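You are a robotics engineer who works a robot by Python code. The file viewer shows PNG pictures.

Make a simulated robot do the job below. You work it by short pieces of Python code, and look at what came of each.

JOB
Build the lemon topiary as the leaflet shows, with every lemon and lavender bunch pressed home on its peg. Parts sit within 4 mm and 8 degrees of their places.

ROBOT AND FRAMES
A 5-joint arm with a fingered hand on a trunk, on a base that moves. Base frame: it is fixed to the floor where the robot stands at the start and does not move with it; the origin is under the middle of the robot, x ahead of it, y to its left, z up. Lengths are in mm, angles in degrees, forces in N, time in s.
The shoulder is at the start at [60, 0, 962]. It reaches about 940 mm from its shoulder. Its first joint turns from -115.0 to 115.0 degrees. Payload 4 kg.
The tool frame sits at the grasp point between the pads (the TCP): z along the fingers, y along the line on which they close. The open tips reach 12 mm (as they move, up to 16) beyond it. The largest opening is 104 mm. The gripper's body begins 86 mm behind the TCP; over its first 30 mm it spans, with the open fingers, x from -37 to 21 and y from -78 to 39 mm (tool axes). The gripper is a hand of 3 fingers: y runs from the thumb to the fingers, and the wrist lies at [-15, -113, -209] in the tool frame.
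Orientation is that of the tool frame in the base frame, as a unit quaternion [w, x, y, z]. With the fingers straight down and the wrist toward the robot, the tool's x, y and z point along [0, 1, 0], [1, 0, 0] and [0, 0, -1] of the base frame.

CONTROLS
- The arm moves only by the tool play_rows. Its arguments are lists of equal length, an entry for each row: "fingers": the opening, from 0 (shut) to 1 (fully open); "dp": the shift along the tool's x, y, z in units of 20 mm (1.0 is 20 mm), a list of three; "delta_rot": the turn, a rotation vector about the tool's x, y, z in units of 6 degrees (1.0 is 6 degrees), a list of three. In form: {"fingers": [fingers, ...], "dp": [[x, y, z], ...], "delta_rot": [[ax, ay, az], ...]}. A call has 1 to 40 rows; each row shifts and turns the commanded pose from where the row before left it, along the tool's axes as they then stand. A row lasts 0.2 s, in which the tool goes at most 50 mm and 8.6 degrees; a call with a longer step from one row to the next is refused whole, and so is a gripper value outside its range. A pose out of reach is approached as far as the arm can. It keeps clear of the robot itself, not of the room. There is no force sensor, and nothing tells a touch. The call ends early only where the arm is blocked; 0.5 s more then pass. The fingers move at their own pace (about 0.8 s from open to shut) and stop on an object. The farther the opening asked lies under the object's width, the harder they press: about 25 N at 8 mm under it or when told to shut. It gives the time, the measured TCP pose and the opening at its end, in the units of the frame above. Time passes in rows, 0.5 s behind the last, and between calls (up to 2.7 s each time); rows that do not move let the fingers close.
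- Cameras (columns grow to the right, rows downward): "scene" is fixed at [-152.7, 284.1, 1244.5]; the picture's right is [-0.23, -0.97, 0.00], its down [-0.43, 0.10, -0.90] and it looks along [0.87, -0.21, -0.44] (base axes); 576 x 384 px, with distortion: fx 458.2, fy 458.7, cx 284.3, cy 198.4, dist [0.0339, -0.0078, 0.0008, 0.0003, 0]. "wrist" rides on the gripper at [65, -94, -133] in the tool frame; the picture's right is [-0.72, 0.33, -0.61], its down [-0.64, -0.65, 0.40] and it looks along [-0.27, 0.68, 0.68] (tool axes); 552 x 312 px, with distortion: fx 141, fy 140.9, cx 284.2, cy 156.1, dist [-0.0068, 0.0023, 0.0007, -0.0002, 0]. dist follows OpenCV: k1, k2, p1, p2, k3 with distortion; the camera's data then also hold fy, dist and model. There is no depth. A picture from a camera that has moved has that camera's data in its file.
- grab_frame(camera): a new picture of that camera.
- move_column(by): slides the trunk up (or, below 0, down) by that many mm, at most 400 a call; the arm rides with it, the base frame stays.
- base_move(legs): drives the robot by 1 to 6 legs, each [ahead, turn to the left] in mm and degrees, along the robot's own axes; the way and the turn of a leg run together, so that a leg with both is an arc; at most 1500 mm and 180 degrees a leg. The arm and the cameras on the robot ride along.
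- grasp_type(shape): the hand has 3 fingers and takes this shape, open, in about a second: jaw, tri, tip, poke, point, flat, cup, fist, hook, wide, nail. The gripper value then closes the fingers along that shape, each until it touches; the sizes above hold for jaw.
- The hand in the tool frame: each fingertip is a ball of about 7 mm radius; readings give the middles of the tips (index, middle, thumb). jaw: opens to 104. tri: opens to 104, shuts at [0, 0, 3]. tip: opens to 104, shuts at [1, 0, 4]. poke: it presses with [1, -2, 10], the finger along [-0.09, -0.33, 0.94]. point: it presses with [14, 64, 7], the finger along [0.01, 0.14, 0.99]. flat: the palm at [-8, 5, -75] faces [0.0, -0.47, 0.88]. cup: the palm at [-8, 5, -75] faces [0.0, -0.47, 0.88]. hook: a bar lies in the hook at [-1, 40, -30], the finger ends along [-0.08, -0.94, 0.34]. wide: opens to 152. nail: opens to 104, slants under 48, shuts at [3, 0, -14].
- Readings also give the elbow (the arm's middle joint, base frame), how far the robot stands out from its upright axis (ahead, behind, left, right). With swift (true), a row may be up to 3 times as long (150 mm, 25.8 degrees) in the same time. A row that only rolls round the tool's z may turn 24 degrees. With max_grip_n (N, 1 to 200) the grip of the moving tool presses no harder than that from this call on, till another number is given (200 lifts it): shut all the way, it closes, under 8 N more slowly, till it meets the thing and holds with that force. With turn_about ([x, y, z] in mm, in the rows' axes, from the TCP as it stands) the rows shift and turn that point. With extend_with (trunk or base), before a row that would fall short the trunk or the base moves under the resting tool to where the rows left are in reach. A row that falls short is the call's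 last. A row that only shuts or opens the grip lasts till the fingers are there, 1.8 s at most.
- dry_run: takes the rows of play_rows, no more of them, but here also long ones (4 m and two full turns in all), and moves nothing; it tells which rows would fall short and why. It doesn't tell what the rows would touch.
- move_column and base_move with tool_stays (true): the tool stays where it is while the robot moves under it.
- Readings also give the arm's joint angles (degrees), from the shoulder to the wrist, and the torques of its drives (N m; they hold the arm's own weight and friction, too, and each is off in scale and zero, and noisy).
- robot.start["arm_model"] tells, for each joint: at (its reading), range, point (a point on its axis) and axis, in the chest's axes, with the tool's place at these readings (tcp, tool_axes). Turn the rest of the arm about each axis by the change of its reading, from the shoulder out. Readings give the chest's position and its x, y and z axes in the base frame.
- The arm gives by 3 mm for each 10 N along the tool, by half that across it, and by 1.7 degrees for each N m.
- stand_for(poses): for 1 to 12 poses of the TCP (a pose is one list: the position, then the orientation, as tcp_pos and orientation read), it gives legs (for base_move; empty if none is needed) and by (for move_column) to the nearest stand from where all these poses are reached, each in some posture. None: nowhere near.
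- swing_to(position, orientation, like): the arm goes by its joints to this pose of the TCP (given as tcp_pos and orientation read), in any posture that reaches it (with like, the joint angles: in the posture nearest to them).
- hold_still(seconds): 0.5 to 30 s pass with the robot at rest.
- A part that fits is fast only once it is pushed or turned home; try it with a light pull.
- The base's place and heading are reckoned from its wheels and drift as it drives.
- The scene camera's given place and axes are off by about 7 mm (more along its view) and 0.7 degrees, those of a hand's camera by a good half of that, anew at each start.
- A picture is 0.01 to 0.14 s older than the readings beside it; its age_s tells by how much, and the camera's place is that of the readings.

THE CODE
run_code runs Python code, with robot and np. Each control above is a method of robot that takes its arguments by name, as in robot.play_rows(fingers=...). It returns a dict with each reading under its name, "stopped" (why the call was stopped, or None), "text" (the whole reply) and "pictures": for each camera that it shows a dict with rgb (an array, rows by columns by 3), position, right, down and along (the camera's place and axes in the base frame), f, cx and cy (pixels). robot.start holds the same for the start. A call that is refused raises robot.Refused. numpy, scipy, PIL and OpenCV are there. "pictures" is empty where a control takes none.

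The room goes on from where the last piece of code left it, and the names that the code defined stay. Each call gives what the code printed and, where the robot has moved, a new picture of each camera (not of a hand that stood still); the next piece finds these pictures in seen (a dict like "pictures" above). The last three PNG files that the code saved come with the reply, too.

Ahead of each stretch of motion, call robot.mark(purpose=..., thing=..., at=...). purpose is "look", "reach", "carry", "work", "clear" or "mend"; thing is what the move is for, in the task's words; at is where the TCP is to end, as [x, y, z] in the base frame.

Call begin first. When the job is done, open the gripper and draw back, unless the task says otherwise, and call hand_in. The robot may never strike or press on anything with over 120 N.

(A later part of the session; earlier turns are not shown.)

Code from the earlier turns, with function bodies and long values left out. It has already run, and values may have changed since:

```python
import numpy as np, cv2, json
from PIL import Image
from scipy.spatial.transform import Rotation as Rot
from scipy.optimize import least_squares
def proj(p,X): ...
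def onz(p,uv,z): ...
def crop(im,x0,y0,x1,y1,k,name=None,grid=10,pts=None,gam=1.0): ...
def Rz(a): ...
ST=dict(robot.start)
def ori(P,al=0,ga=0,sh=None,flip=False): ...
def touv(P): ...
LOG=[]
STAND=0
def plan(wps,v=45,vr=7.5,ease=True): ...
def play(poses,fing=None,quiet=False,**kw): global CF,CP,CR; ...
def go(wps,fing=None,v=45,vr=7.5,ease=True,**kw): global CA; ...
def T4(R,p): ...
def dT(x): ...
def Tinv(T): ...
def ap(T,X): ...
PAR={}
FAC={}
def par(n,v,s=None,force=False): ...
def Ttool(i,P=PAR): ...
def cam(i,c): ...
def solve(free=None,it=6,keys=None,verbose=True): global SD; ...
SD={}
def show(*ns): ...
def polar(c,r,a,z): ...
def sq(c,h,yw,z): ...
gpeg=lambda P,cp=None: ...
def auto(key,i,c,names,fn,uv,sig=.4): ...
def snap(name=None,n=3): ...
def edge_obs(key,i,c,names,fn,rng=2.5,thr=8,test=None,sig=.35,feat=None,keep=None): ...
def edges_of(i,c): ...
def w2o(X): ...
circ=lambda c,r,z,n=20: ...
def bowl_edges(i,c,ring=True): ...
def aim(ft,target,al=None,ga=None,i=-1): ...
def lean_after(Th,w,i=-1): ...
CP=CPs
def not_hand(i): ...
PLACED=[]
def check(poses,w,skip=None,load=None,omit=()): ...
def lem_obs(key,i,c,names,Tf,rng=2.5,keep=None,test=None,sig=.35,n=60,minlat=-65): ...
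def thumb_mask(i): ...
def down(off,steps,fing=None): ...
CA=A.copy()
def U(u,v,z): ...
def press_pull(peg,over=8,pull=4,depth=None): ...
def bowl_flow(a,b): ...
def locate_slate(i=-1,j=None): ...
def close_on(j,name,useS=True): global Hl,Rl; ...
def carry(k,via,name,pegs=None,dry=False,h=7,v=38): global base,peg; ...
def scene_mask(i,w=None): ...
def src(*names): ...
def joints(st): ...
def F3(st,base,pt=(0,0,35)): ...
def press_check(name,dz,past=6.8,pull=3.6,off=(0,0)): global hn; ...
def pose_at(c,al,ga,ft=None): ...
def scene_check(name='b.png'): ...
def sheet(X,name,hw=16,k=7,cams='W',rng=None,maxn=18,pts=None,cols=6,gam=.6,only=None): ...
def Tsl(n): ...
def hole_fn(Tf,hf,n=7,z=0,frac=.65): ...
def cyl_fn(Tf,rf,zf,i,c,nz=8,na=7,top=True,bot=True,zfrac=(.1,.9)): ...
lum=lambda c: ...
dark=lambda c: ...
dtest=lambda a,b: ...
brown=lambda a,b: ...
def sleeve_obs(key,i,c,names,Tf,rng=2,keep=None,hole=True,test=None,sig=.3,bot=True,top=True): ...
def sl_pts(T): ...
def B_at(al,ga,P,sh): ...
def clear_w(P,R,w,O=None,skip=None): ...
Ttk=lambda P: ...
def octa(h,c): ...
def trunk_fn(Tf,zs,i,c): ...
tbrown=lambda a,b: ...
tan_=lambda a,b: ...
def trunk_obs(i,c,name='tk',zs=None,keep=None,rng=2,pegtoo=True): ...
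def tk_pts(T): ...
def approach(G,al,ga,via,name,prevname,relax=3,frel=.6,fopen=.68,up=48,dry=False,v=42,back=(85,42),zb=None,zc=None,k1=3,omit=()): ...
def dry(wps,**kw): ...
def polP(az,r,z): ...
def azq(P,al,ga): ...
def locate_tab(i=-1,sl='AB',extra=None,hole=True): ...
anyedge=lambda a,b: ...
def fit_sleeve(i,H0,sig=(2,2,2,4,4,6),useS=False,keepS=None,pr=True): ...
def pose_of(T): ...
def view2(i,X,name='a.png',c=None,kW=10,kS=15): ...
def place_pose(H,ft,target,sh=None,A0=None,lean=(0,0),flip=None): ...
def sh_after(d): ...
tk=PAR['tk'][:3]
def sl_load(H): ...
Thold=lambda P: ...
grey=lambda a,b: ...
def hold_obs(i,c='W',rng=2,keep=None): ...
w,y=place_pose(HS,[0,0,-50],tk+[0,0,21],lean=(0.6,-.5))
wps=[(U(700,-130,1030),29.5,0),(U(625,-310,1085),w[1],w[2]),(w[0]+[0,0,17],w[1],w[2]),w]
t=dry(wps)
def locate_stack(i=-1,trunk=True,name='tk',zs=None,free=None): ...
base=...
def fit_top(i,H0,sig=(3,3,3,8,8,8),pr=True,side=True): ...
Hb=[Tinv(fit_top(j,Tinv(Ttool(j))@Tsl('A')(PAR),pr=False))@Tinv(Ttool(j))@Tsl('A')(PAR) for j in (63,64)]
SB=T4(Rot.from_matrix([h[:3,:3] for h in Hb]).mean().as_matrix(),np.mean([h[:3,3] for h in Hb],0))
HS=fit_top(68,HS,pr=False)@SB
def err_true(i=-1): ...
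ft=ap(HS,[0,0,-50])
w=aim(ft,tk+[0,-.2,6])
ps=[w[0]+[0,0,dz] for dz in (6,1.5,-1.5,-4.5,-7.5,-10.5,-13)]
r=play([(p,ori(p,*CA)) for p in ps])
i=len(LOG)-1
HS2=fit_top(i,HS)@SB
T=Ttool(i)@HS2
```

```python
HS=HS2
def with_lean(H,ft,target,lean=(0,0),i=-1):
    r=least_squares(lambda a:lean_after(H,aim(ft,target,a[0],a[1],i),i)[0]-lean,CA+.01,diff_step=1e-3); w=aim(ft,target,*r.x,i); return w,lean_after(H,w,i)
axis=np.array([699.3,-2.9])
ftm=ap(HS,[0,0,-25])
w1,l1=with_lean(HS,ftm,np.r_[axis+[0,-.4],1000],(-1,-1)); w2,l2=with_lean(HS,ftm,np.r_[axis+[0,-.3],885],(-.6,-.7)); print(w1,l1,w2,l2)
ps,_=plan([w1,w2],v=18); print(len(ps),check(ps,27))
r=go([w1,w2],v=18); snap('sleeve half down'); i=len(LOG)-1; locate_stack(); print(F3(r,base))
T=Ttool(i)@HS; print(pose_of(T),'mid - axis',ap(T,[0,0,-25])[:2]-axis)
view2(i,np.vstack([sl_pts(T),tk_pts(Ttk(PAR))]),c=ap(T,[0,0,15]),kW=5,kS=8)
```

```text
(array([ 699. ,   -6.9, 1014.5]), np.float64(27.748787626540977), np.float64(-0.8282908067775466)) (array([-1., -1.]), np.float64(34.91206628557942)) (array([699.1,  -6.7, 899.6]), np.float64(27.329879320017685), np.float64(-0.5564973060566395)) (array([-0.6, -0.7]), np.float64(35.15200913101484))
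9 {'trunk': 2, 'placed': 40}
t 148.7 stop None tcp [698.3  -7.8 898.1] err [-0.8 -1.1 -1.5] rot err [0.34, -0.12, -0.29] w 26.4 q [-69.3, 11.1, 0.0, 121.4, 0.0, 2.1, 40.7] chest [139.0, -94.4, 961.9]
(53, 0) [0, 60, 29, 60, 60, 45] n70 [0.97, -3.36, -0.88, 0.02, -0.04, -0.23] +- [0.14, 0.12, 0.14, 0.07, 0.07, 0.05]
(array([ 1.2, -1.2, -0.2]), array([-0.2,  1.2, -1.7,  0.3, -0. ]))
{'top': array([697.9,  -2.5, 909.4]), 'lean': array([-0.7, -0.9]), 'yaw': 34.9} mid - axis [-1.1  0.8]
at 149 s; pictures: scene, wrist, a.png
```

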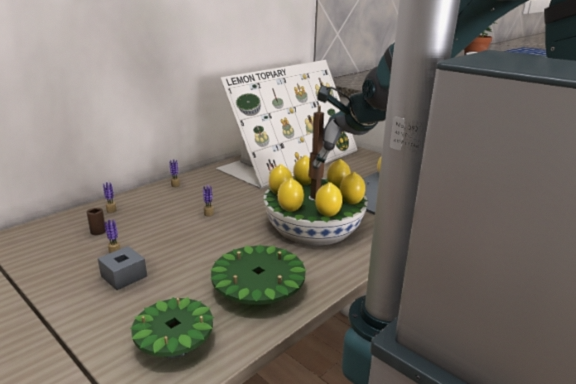

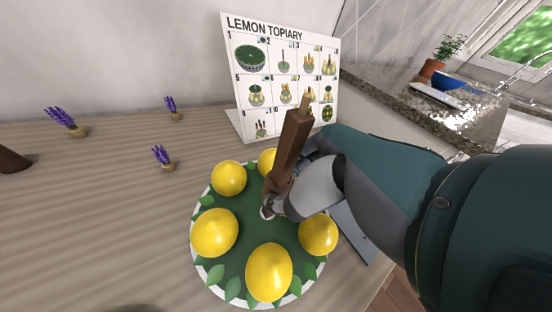

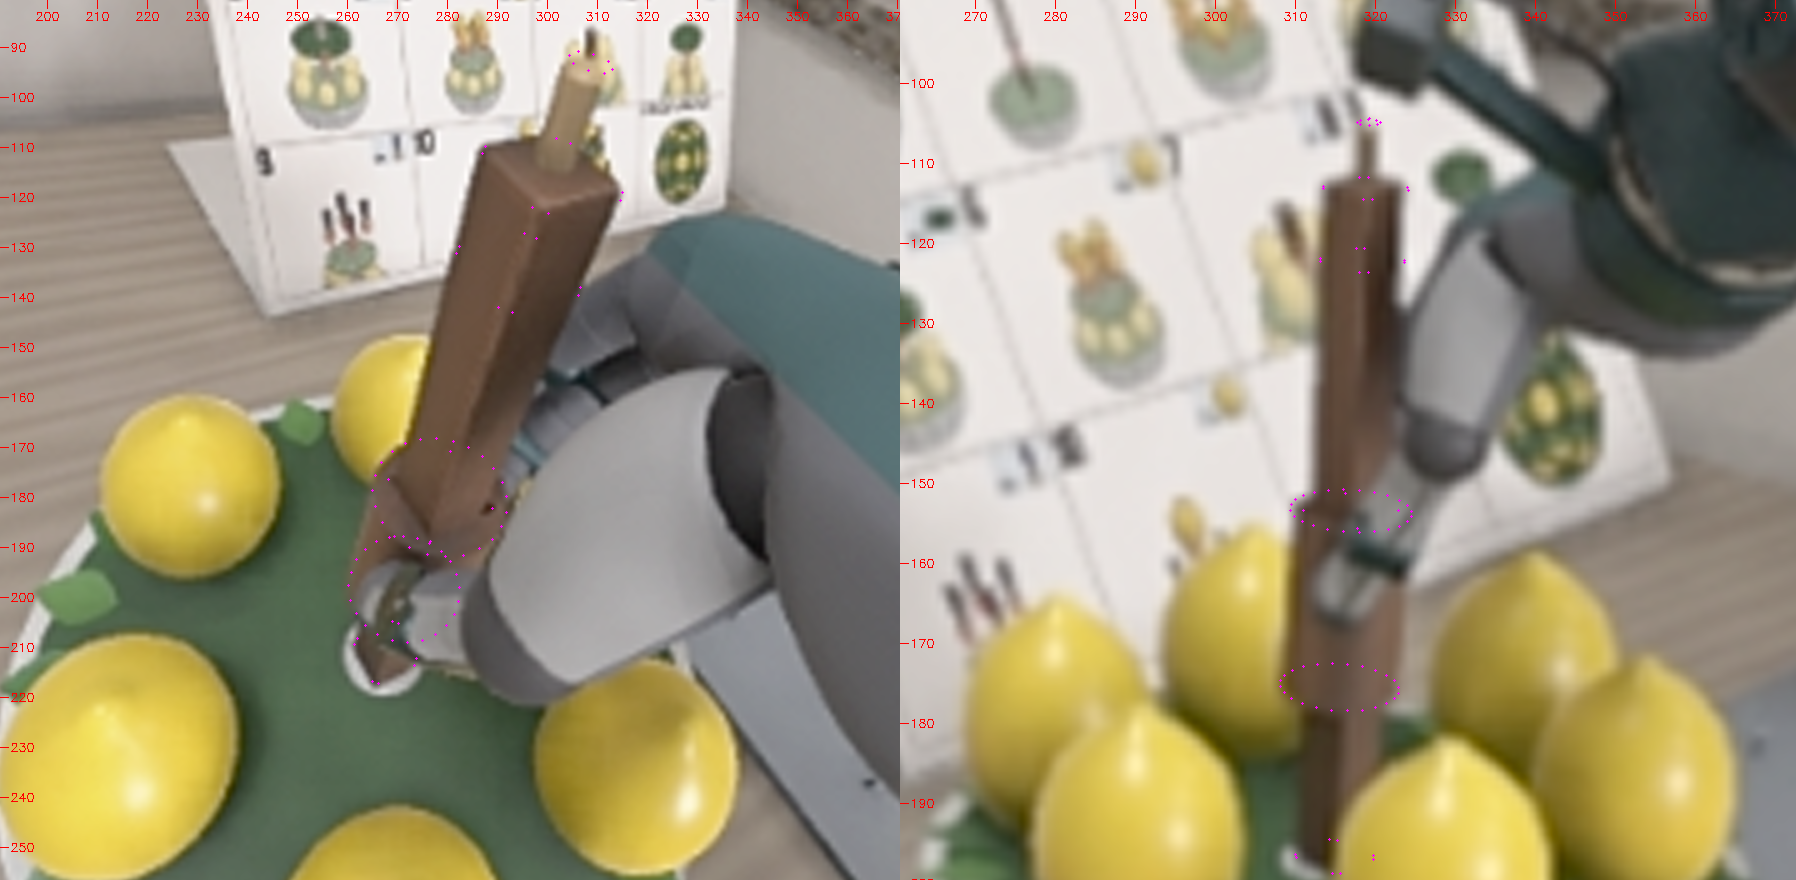

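```python
base=np.array(ST['joint torques'])
r=down([.8,-.5],[10,24,36,44,49,52,53.5]); snap('sleeve down'); i=len(LOG)-1; locate_stack(); print(F3(r,base))
T=Ttool(i)@HS; print(pose_of(T),'mid - axis',ap(T,[0,0,-25])[:2]-axis)
view2(i,np.vstack([sl_pts(T),tk_pts(Ttk(PAR))]),c=ap(T,[0,0,0]),kW=7,kS=10)
```

```text
t 150.5 stop None tcp [701.3  -7.4 846.8] err [ 1.4 -0.2  0.7] rot err [0.25, -0.18, -0.25] w 26.7 q [-69.3, 17.4, 0.0, 123.2, 0.0, -6.1, 40.7] chest [138.6, -94.6, 962.0]
(36, 0) [0, 60, 26, 49, 51, 19] n71 [1.21, -3.83, -1.09, -0.03, 0.0, -0.25] +- [0.08, 0.06, 0.12, 0.06, 0.07, 0.05]
(array([ 3.1,  0.4, -0.4]), array([-0.2,  0.1, -0.3,  0. , -0. ]))
{'top': array([700.1,  -2.2, 858.3]), 'lean': array([-0.8, -0.9]), 'yaw': 34.9} mid - axis [1.2 1.1]
at 150 s; pictures: scene, wrist, a.png
```

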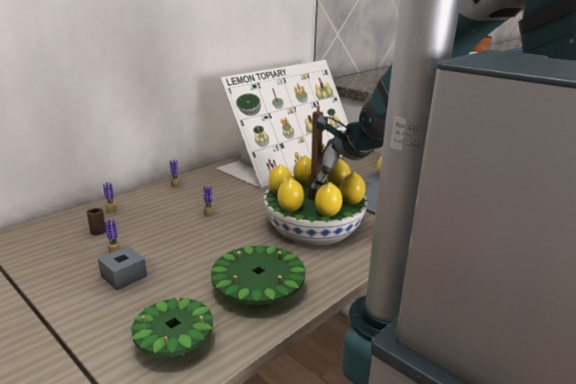

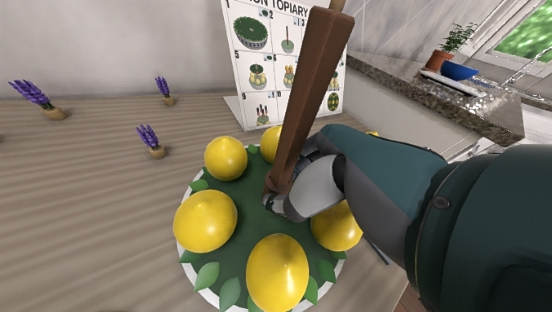

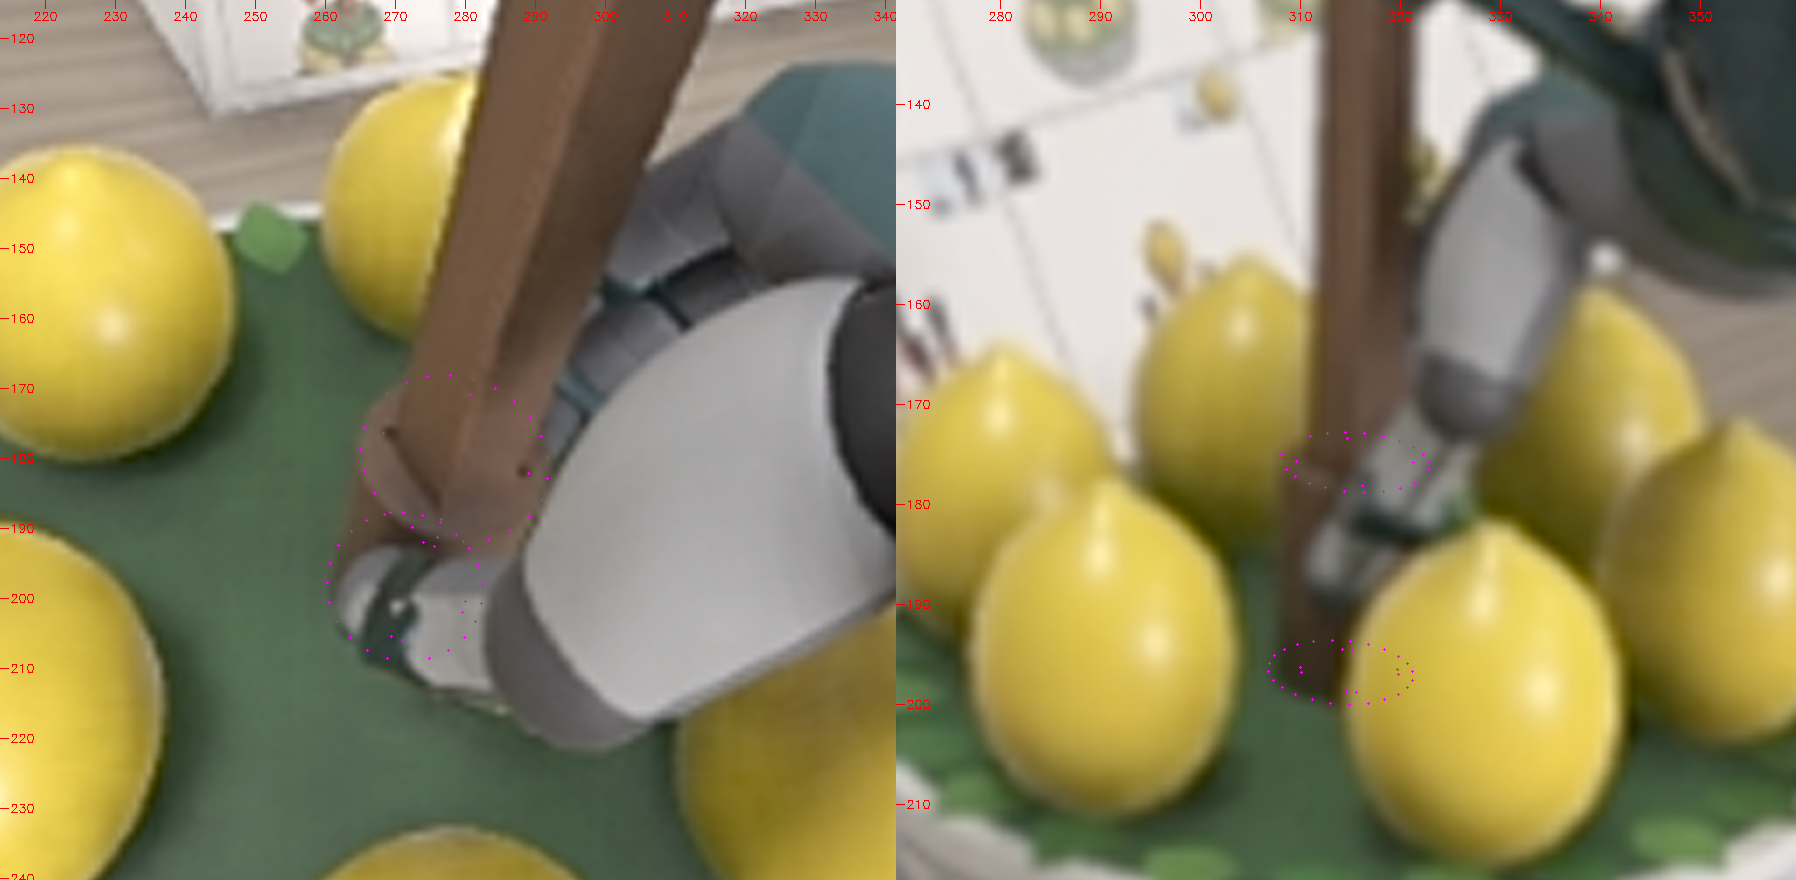

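```python
ims=[LOG[i]['S']['rgb'].astype(float) for i in range(14,72)]
SM=np.median(ims,0).astype(np.uint8); pS=cam(71,'S')
G_=PAR['big']; print(PAR['big'],PAR['bigg'],PAR['bigr'])
crop(SM,120,235,320,375,9,'a.png',gam=.55)
print(sheet(np.r_[G_[:2],765],'b.png',hw=130,k=2,maxn=12,cols=4,gam=.55,rng=[0,1,2,5,8,10,11,14,15,16,19,31,35,46,52,55,58,62,66,68]))
```

```text
[501.8 160.6  31.7 776.7] [52.1 13.2  8.8] [82.  0.]
[(35, 'W', 130), (31, 'W', 145), (46, 'W', 151), (55, 'W', 158), (52, 'W', 169), (16, 'W', 182), (1, 'W', 194), (15, 'W', 211), (14, 'W', 219), (2, 'W', 256), (10, 'W', 271), (11, 'W', 406)]
at 150 s; pictures: a.png
```

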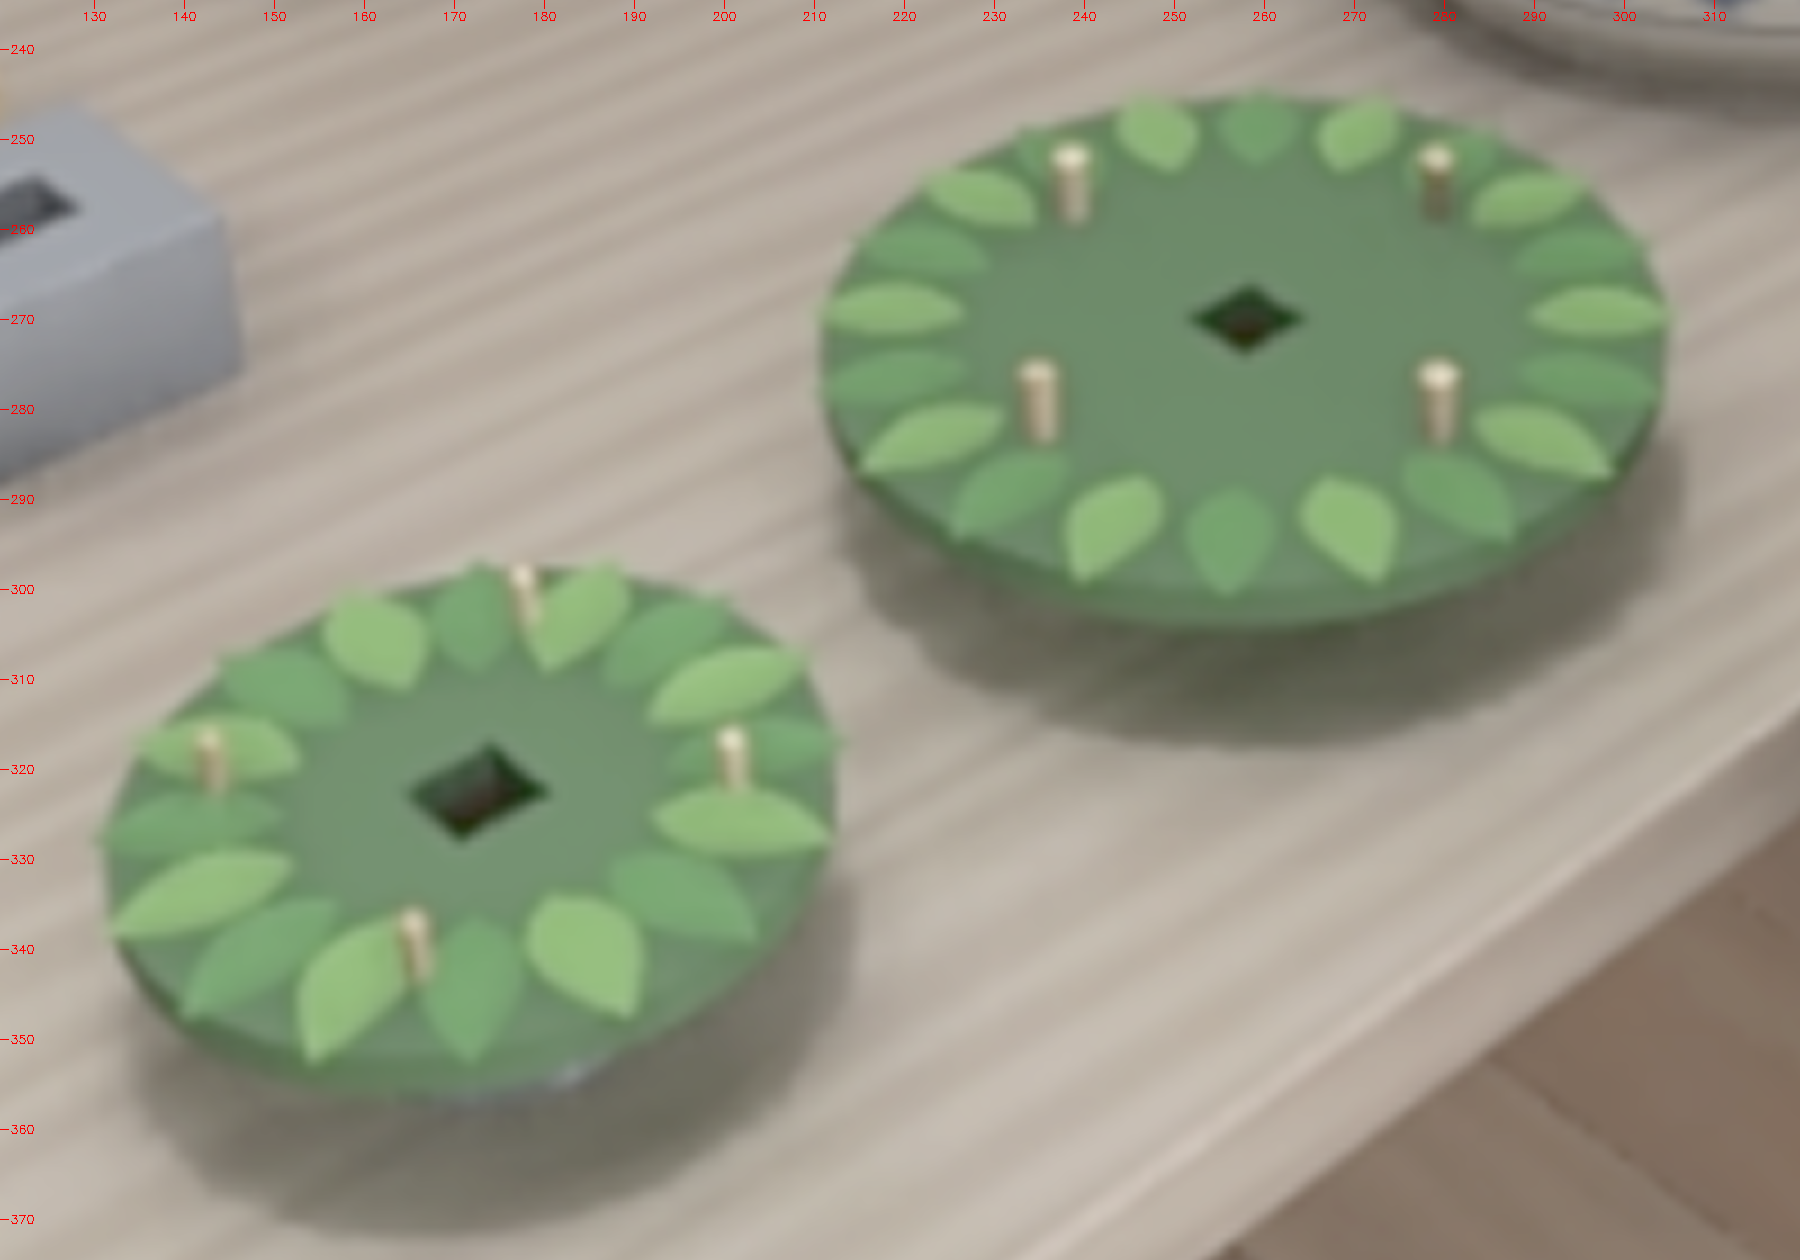

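```python
c=np.r_[PAR['big'][:2],770]
for i in range(len(LOG)):
    p=cam(i,'W'); d=p['position']-c; q=proj(p,c)[0]; el=np.degrees(np.arctan2(d[2],np.hypot(*d[:2])))
    if -d@p['along']>20 and -150<q[0]<700 and -150<q[1]<450 and el<42: print(i,round(el),q.round(),round(np.linalg.norm(d)),end=' | ')
o=[crop(LOG[i]['W'],215,5,345,150,7,gam=1.3) for i in (70,71)]
Image.fromarray(np.hstack(o)).save('a.png')
```

```text
at 150 s; pictures: a.png
```

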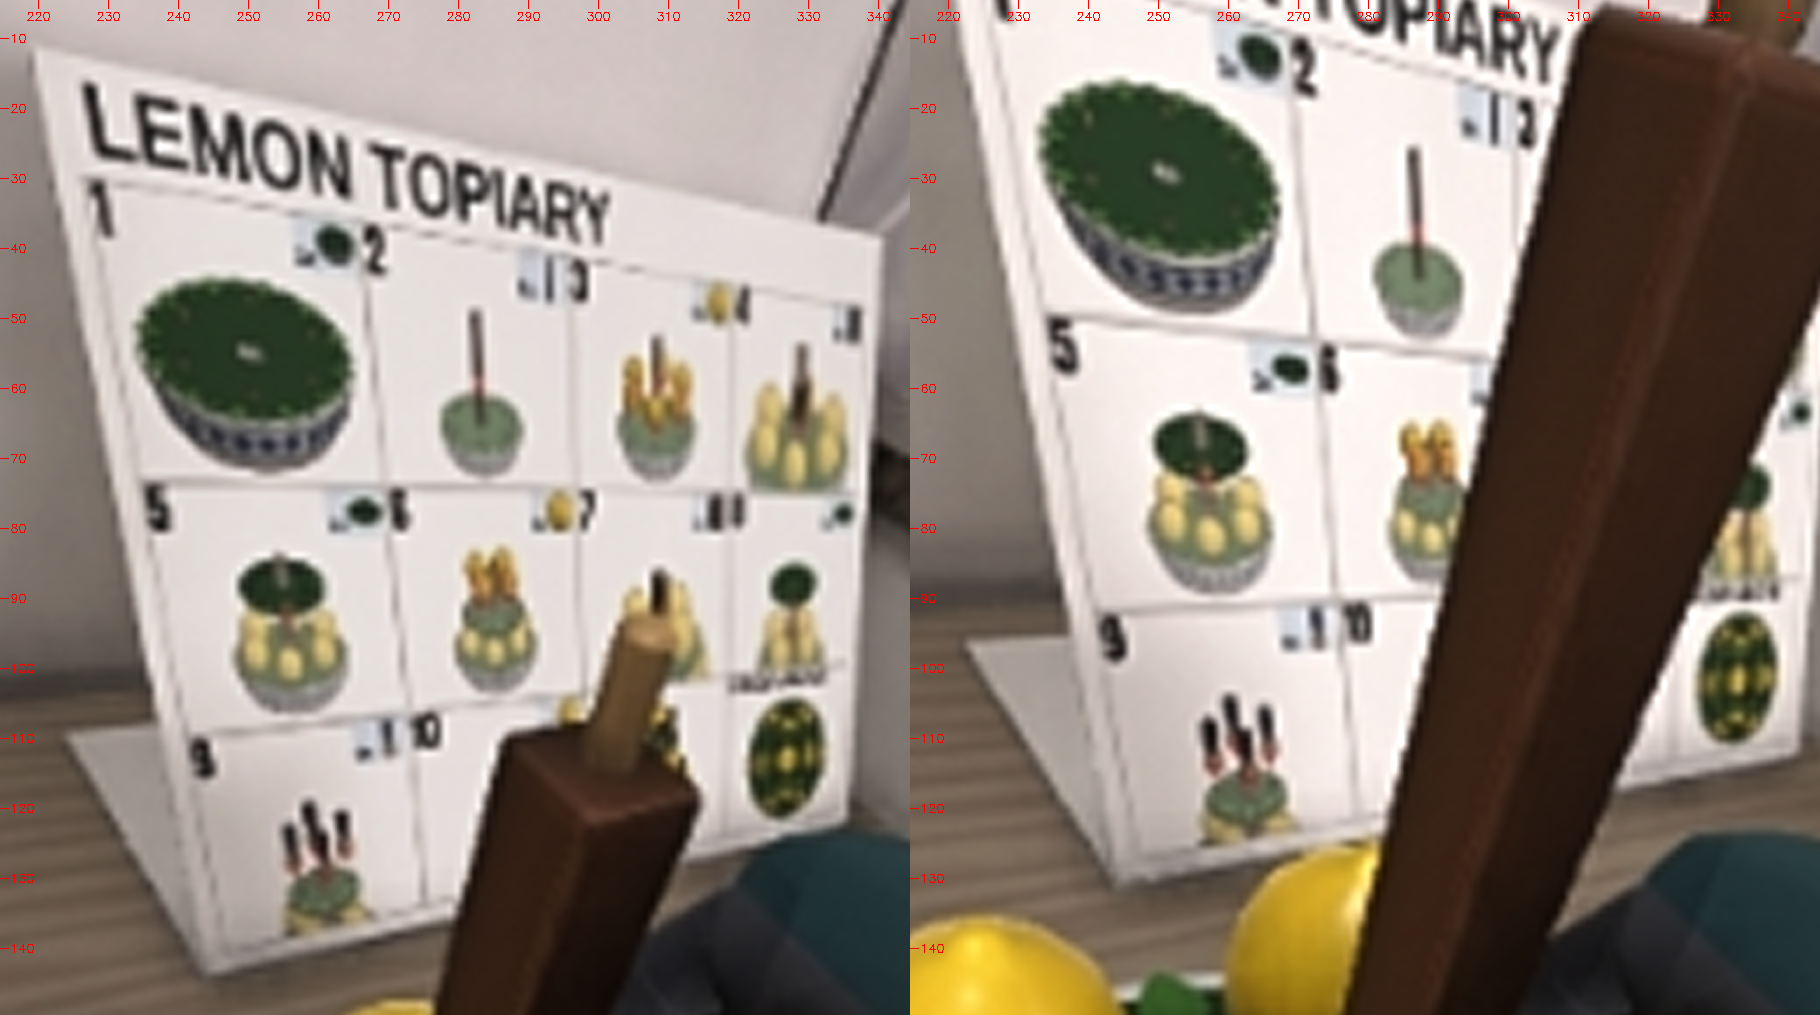

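View b.png

```text
The path b.png is not an absolute path, it should start with `/`. Maybe you meant /b.png?
```

```python
c=np.r_[PAR['big'][:2],770]; L=[]
for i in range(len(LOG)):
    p=cam(i,'W'); d=p['position']-c; q=proj(p,c)[0]; el=np.degrees(np.arctan2(d[2],np.hypot(*d[:2])))
    if -d@p['along']>20 and -100<q[0]<650 and -100<q[1]<400: L.append((round(el),i,q.round().tolist(),round(np.linalg.norm(d))))
print(sorted(L)[:14])
ii=[x[1] for x in sorted(L)[:1]]+[1,10,55]
Image.fromarray(np.vstack([np.hstack([crop(LOG[i]['W'],0,0,460,312,2,gam=.55,grid=50) for i in ii[j:j+2]]) for j in (0,2)])).save('c.png')
```

```text
[(42, 61, [-59.0, -14.0], 295), (43, 62, [-53.0, -10.0], 297), (44, 59, [-36.0, 12.0], 305), (44, 60, [-40.0, 4.0], 304), (45, 58, [-25.0, 16.0], 311), (51, 48, [-23.0, 209.0], 300), (51, 49, [-15.0, 207.0], 302), (52, 47, [-6.0, 204.0], 309), (53, 46, [15.0, 200.0], 317), (53, 54, [83.0, 136.0], 269), (54, 7, [217.0, 397.0], 404), (54, 8, [217.0, 398.0], 404), (54, 55, [84.0, 136.0], 270), (55, 53, [88.0, 140.0], 277)]
at 150 s; pictures: c.png
```

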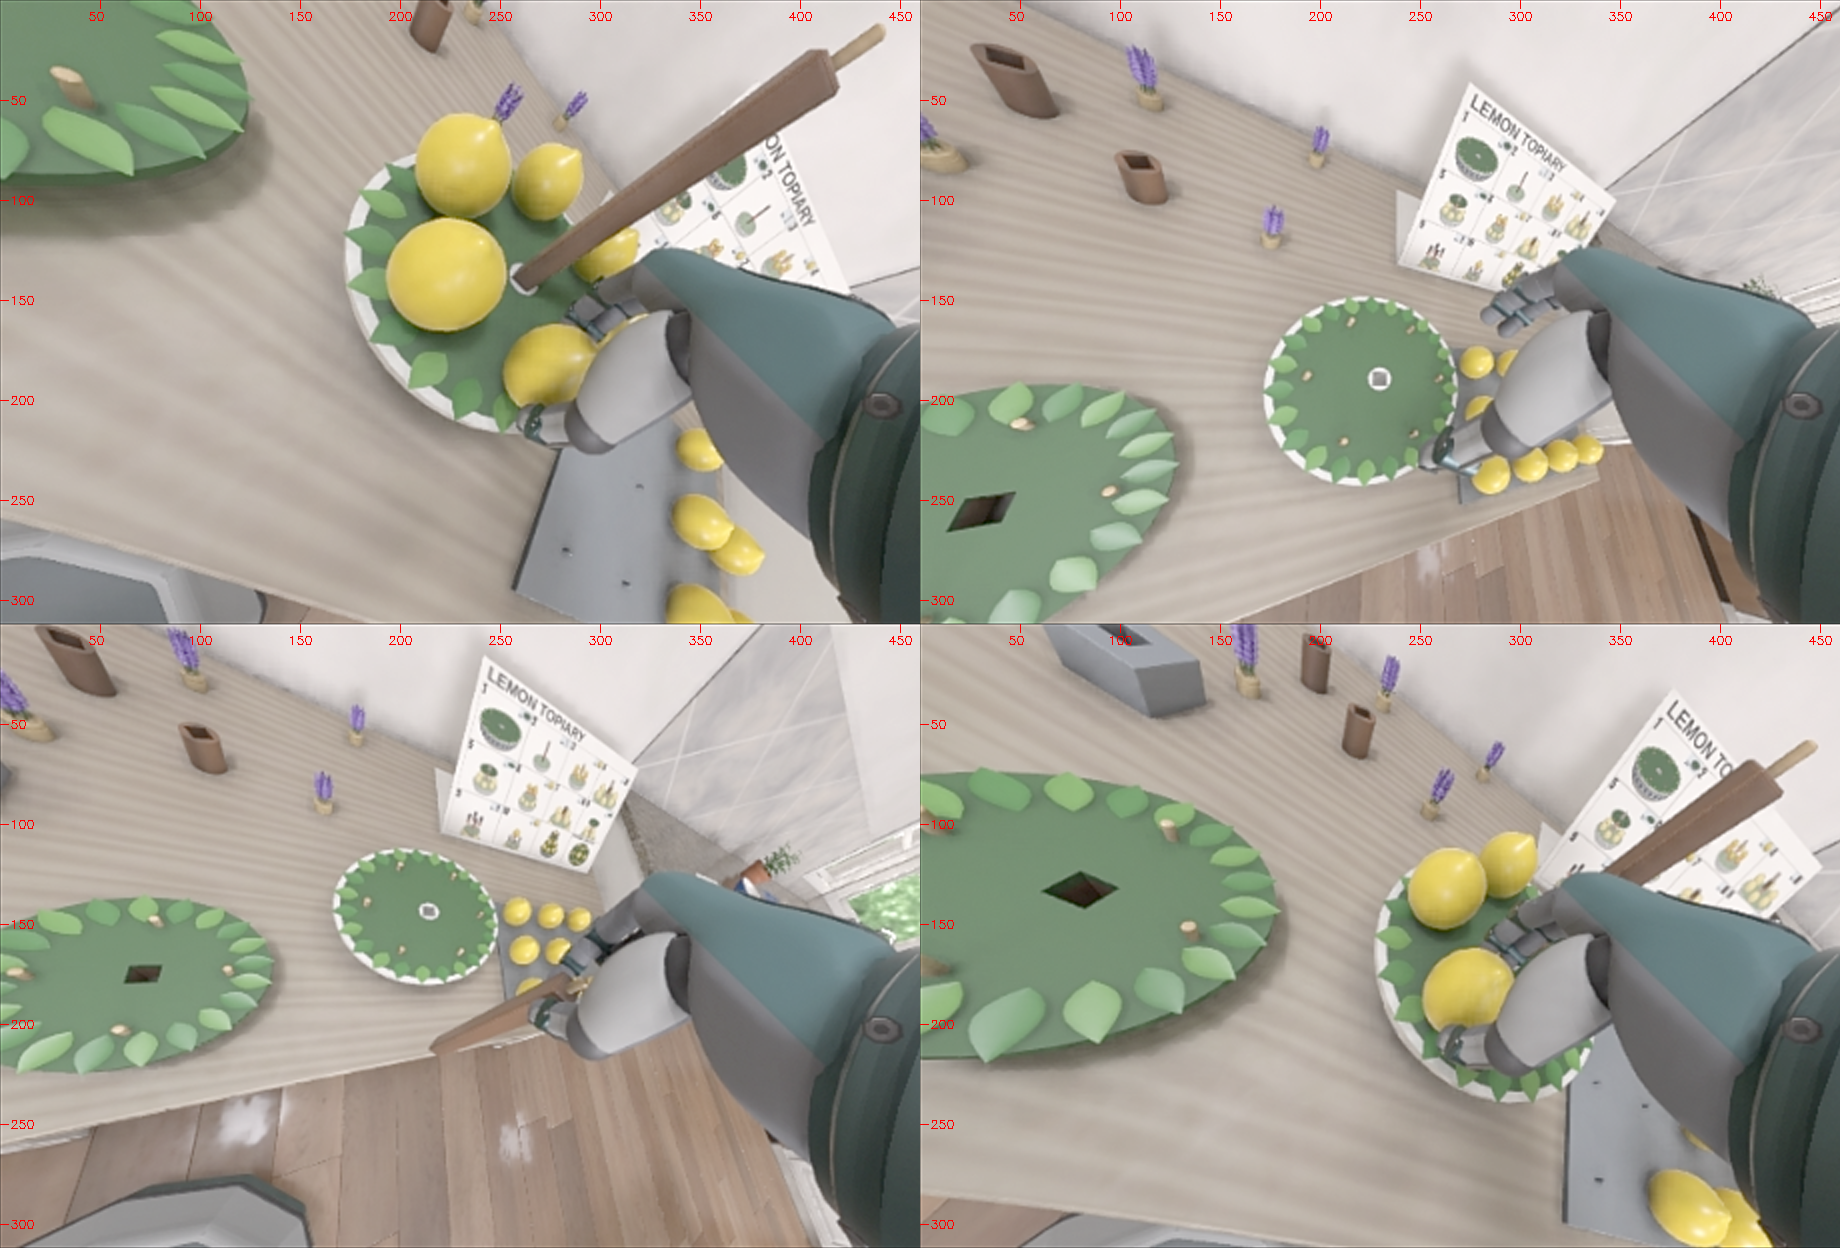

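```python
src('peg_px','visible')
LOG[71]['S_orig']=LOG[71]['S']['rgb']
green=lambda c:c[...,1]-c[...,0]
gtest=lambda a,b:(a[1]-a[0])>10 and (b[1]-b[0])<.45*(a[1]-a[0])
par('bigr',[80,8,8.8],[5,3,1],force=True)   # radius, thickness, hole half
sm0=onz(pS,np.array([[172.7,322.5]]),777)[0]; print(sm0,touv(sm0))
par('sml',np.r_[sm0[:2],31.7,777],[10,10,20,8],force=True); par('smlr',[57,8,8.8],[6,3,1],force=True); par('smlg',[39,10,45],[6,4,10],force=True)
speg=lambda P,cp=None: polar(P['sml'],P['smlg'][0],P['sml'][2]+P['smlg'][2]+90*np.arange(4),P['sml'][3]+P['smlg'][1])
Tbig=lambda P:T4(Rz(P['big'][2]),P['big'][[0,1,3]]); Tsml=lambda P:T4(Rz(P['sml'][2]),P['sml'][[0,1,3]])
def disc_fn(Tf,rn,i,c,n=90):
    a=np.arange(n)*360/n+2; cl=ap(Tinv(Tf(PAR)),cam(i,c)['position']); E=polar([0,0],1,a,0); r0=PAR[rn][0]
    facing=((cl[:2]-E[:,:2]*r0)*E[:,:2]).sum(1)>0; low=facing if cl[2]>0 else ~facing
    def fn(P,cp):
        T=Tf(P); X=E*P[rn][0]; X[:,2]=-P[rn][1]*low; return ap(T,X),polar([0,0],1,a+90,0)@T[:3,:3].T,ap(T,X*[0,0,1])
    return fn
def tier_obs(key,i,c,names,Tf,rn,rng=2.5,keep=None,hole=True,sig=.45):
    a=edge_obs(key+'r',i,c,names+[rn],disc_fn(Tf,rn,i,c),rng=rng,thr=2.5,test=gtest,feat=green,sig=sig,keep=keep)
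    b=edge_obs(key+'h',i,c,names+[rn],hole_fn(Tf,lambda P:P[rn][2],7),rng=min(rng,1.8),thr=3,test=lambda a,b:lum(a)<.7*lum(b),feat=dark,sig=.3,keep=keep) if hole else 0
    return a,b
c=np.r_[sm0[:2],770]; L=[]
for i in range(len(LOG)):
    p=cam(i,'W'); d=p['position']-c; q=proj(p,c)[0]
    if -d@p['along']>20 and -30<q[0]<580 and -30<q[1]<340: L.append((i,q.round().tolist(),round(np.linalg.norm(d))))
print(L)
```

```text
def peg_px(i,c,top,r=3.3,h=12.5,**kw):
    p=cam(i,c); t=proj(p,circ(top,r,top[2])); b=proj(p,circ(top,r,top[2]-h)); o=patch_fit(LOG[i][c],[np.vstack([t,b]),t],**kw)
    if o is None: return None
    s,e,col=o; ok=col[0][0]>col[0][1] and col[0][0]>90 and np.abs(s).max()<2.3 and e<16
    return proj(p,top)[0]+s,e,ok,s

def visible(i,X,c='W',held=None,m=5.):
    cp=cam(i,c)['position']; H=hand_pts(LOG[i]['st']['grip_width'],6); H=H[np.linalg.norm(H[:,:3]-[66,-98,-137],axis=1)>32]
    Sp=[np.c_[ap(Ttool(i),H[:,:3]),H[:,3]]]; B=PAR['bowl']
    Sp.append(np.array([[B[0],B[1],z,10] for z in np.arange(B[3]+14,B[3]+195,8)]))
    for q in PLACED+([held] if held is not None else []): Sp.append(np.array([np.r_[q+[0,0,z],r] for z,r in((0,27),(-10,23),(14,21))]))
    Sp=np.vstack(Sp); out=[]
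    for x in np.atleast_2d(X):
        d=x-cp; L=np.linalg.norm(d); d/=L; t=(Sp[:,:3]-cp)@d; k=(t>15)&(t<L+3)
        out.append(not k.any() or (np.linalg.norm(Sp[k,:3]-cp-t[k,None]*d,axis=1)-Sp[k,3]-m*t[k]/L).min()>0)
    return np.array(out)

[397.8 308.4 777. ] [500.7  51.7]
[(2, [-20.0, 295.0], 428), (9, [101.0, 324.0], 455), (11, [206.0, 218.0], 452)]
at 150 s; pictures: none, as the robot has not moved
```

```python
VG=[(1,'W'),(2,'W'),(10,'W'),(11,'W'),(14,'W'),(16,'W'),(31,'W'),(46,'W'),(52,'W'),(55,'W'),(58,'W'),(61,'W'),(50,'S'),(56,'S')]
VS=[(11,'W'),(9,'W'),(50,'S'),(56,'S')]
FAC.pop(('bigr',0,'S'),None)
print([k for k,v in FAC.items() if 'bigr' in v[0]])
for k in [k for k,v in FAC.items() if 'bigr' in v[0]]: FAC.pop(k)
for it in range(4):
    o=[tier_obs('big',i,c,['big'],Tbig,'bigr',rng=4 if it==0 else 2,keep=not_hand(i) if c=='W' else None) for i,c in VG]
    o2=[tier_obs('sml',i,c,['sml'],Tsml,'smlr',rng=4 if it==0 else 2,keep=not_hand(i) if c=='W' else None) for i,c in VS]
    auto('speg',56,'S',['sml','smlg'],speg,[[142.7,317.0],[177.5,298.6],[200.9,316.8],[165.3,337.0]],.25)
    auto('spegb',56,'S',['sml','smlg'],lambda P,cp=None:speg(P)-[0,0,P['smlg'][1]],[[143.4,322.0],[178.3,303.5],[201.3,321.6],[166.0,342.7]],.5)
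    solve(['big','bigr','bigg','sml','smlr','smlg'],verbose=it==3)
print(o,o2); show('big','bigr','bigg','sml','smlr','smlg'); print(touv(PAR['big']),touv(PAR['sml']))
def tier_pts(T,rn,pg): g=PAR[rn]; return np.vstack([ap(T,np.vstack([circ([0,0],g[0],0,48),circ([0,0],g[0],-g[1],48),sq([0,0],g[2],0,0)])),pg])
X=np.vstack([tier_pts(Tbig(PAR),'bigr',gpeg(PAR)),tier_pts(Tsml(PAR),'smlr',speg(PAR))])
crop(SM,120,235,320,375,9,'a.png',gam=.55,pts=proj(pS,X)); crop(LOG[11]['W'],170,150,330,260,10,'b.png',gam=.55,pts=proj(cam(11,'W'),X));
```

```text
[]
solved 20 params, rms 0.97 n 1639
[(45, 28), (52, 22), (67, 28), (90, 28), (54, 28), (46, 16), (54, 28), (45, 14), (63, 28), (60, 28), (32, 0), (27, 0), (90, 28), (90, 28)] [(80, 18), (36, 0), (89, 28), (89, 28)]
big [501.85, 160.77, 31.71, 776.86] +- [0.02, 0.03, 0.05, 0.05]
bigr [81.72, 7.68, 8.72] +- [0.04, 0.13, 0.02]
bigg [51.97, 13.32, 8.84] +- [0.06, 0.1, 0.08]
sml [399.46, 308.9, 31.39, 775.56] +- [0.1, 0.05, 1.02, 0.11]
smlr [57.98, 8.08, 8.52] +- [0.07, 0.18, 0.07]
smlg [42.2, 10.71, 45.51] +- [0.19, 0.25, 1.06]
[ 511.  -128.7] [502.4  51.2]
at 150 s; pictures: a.png, b.png
```

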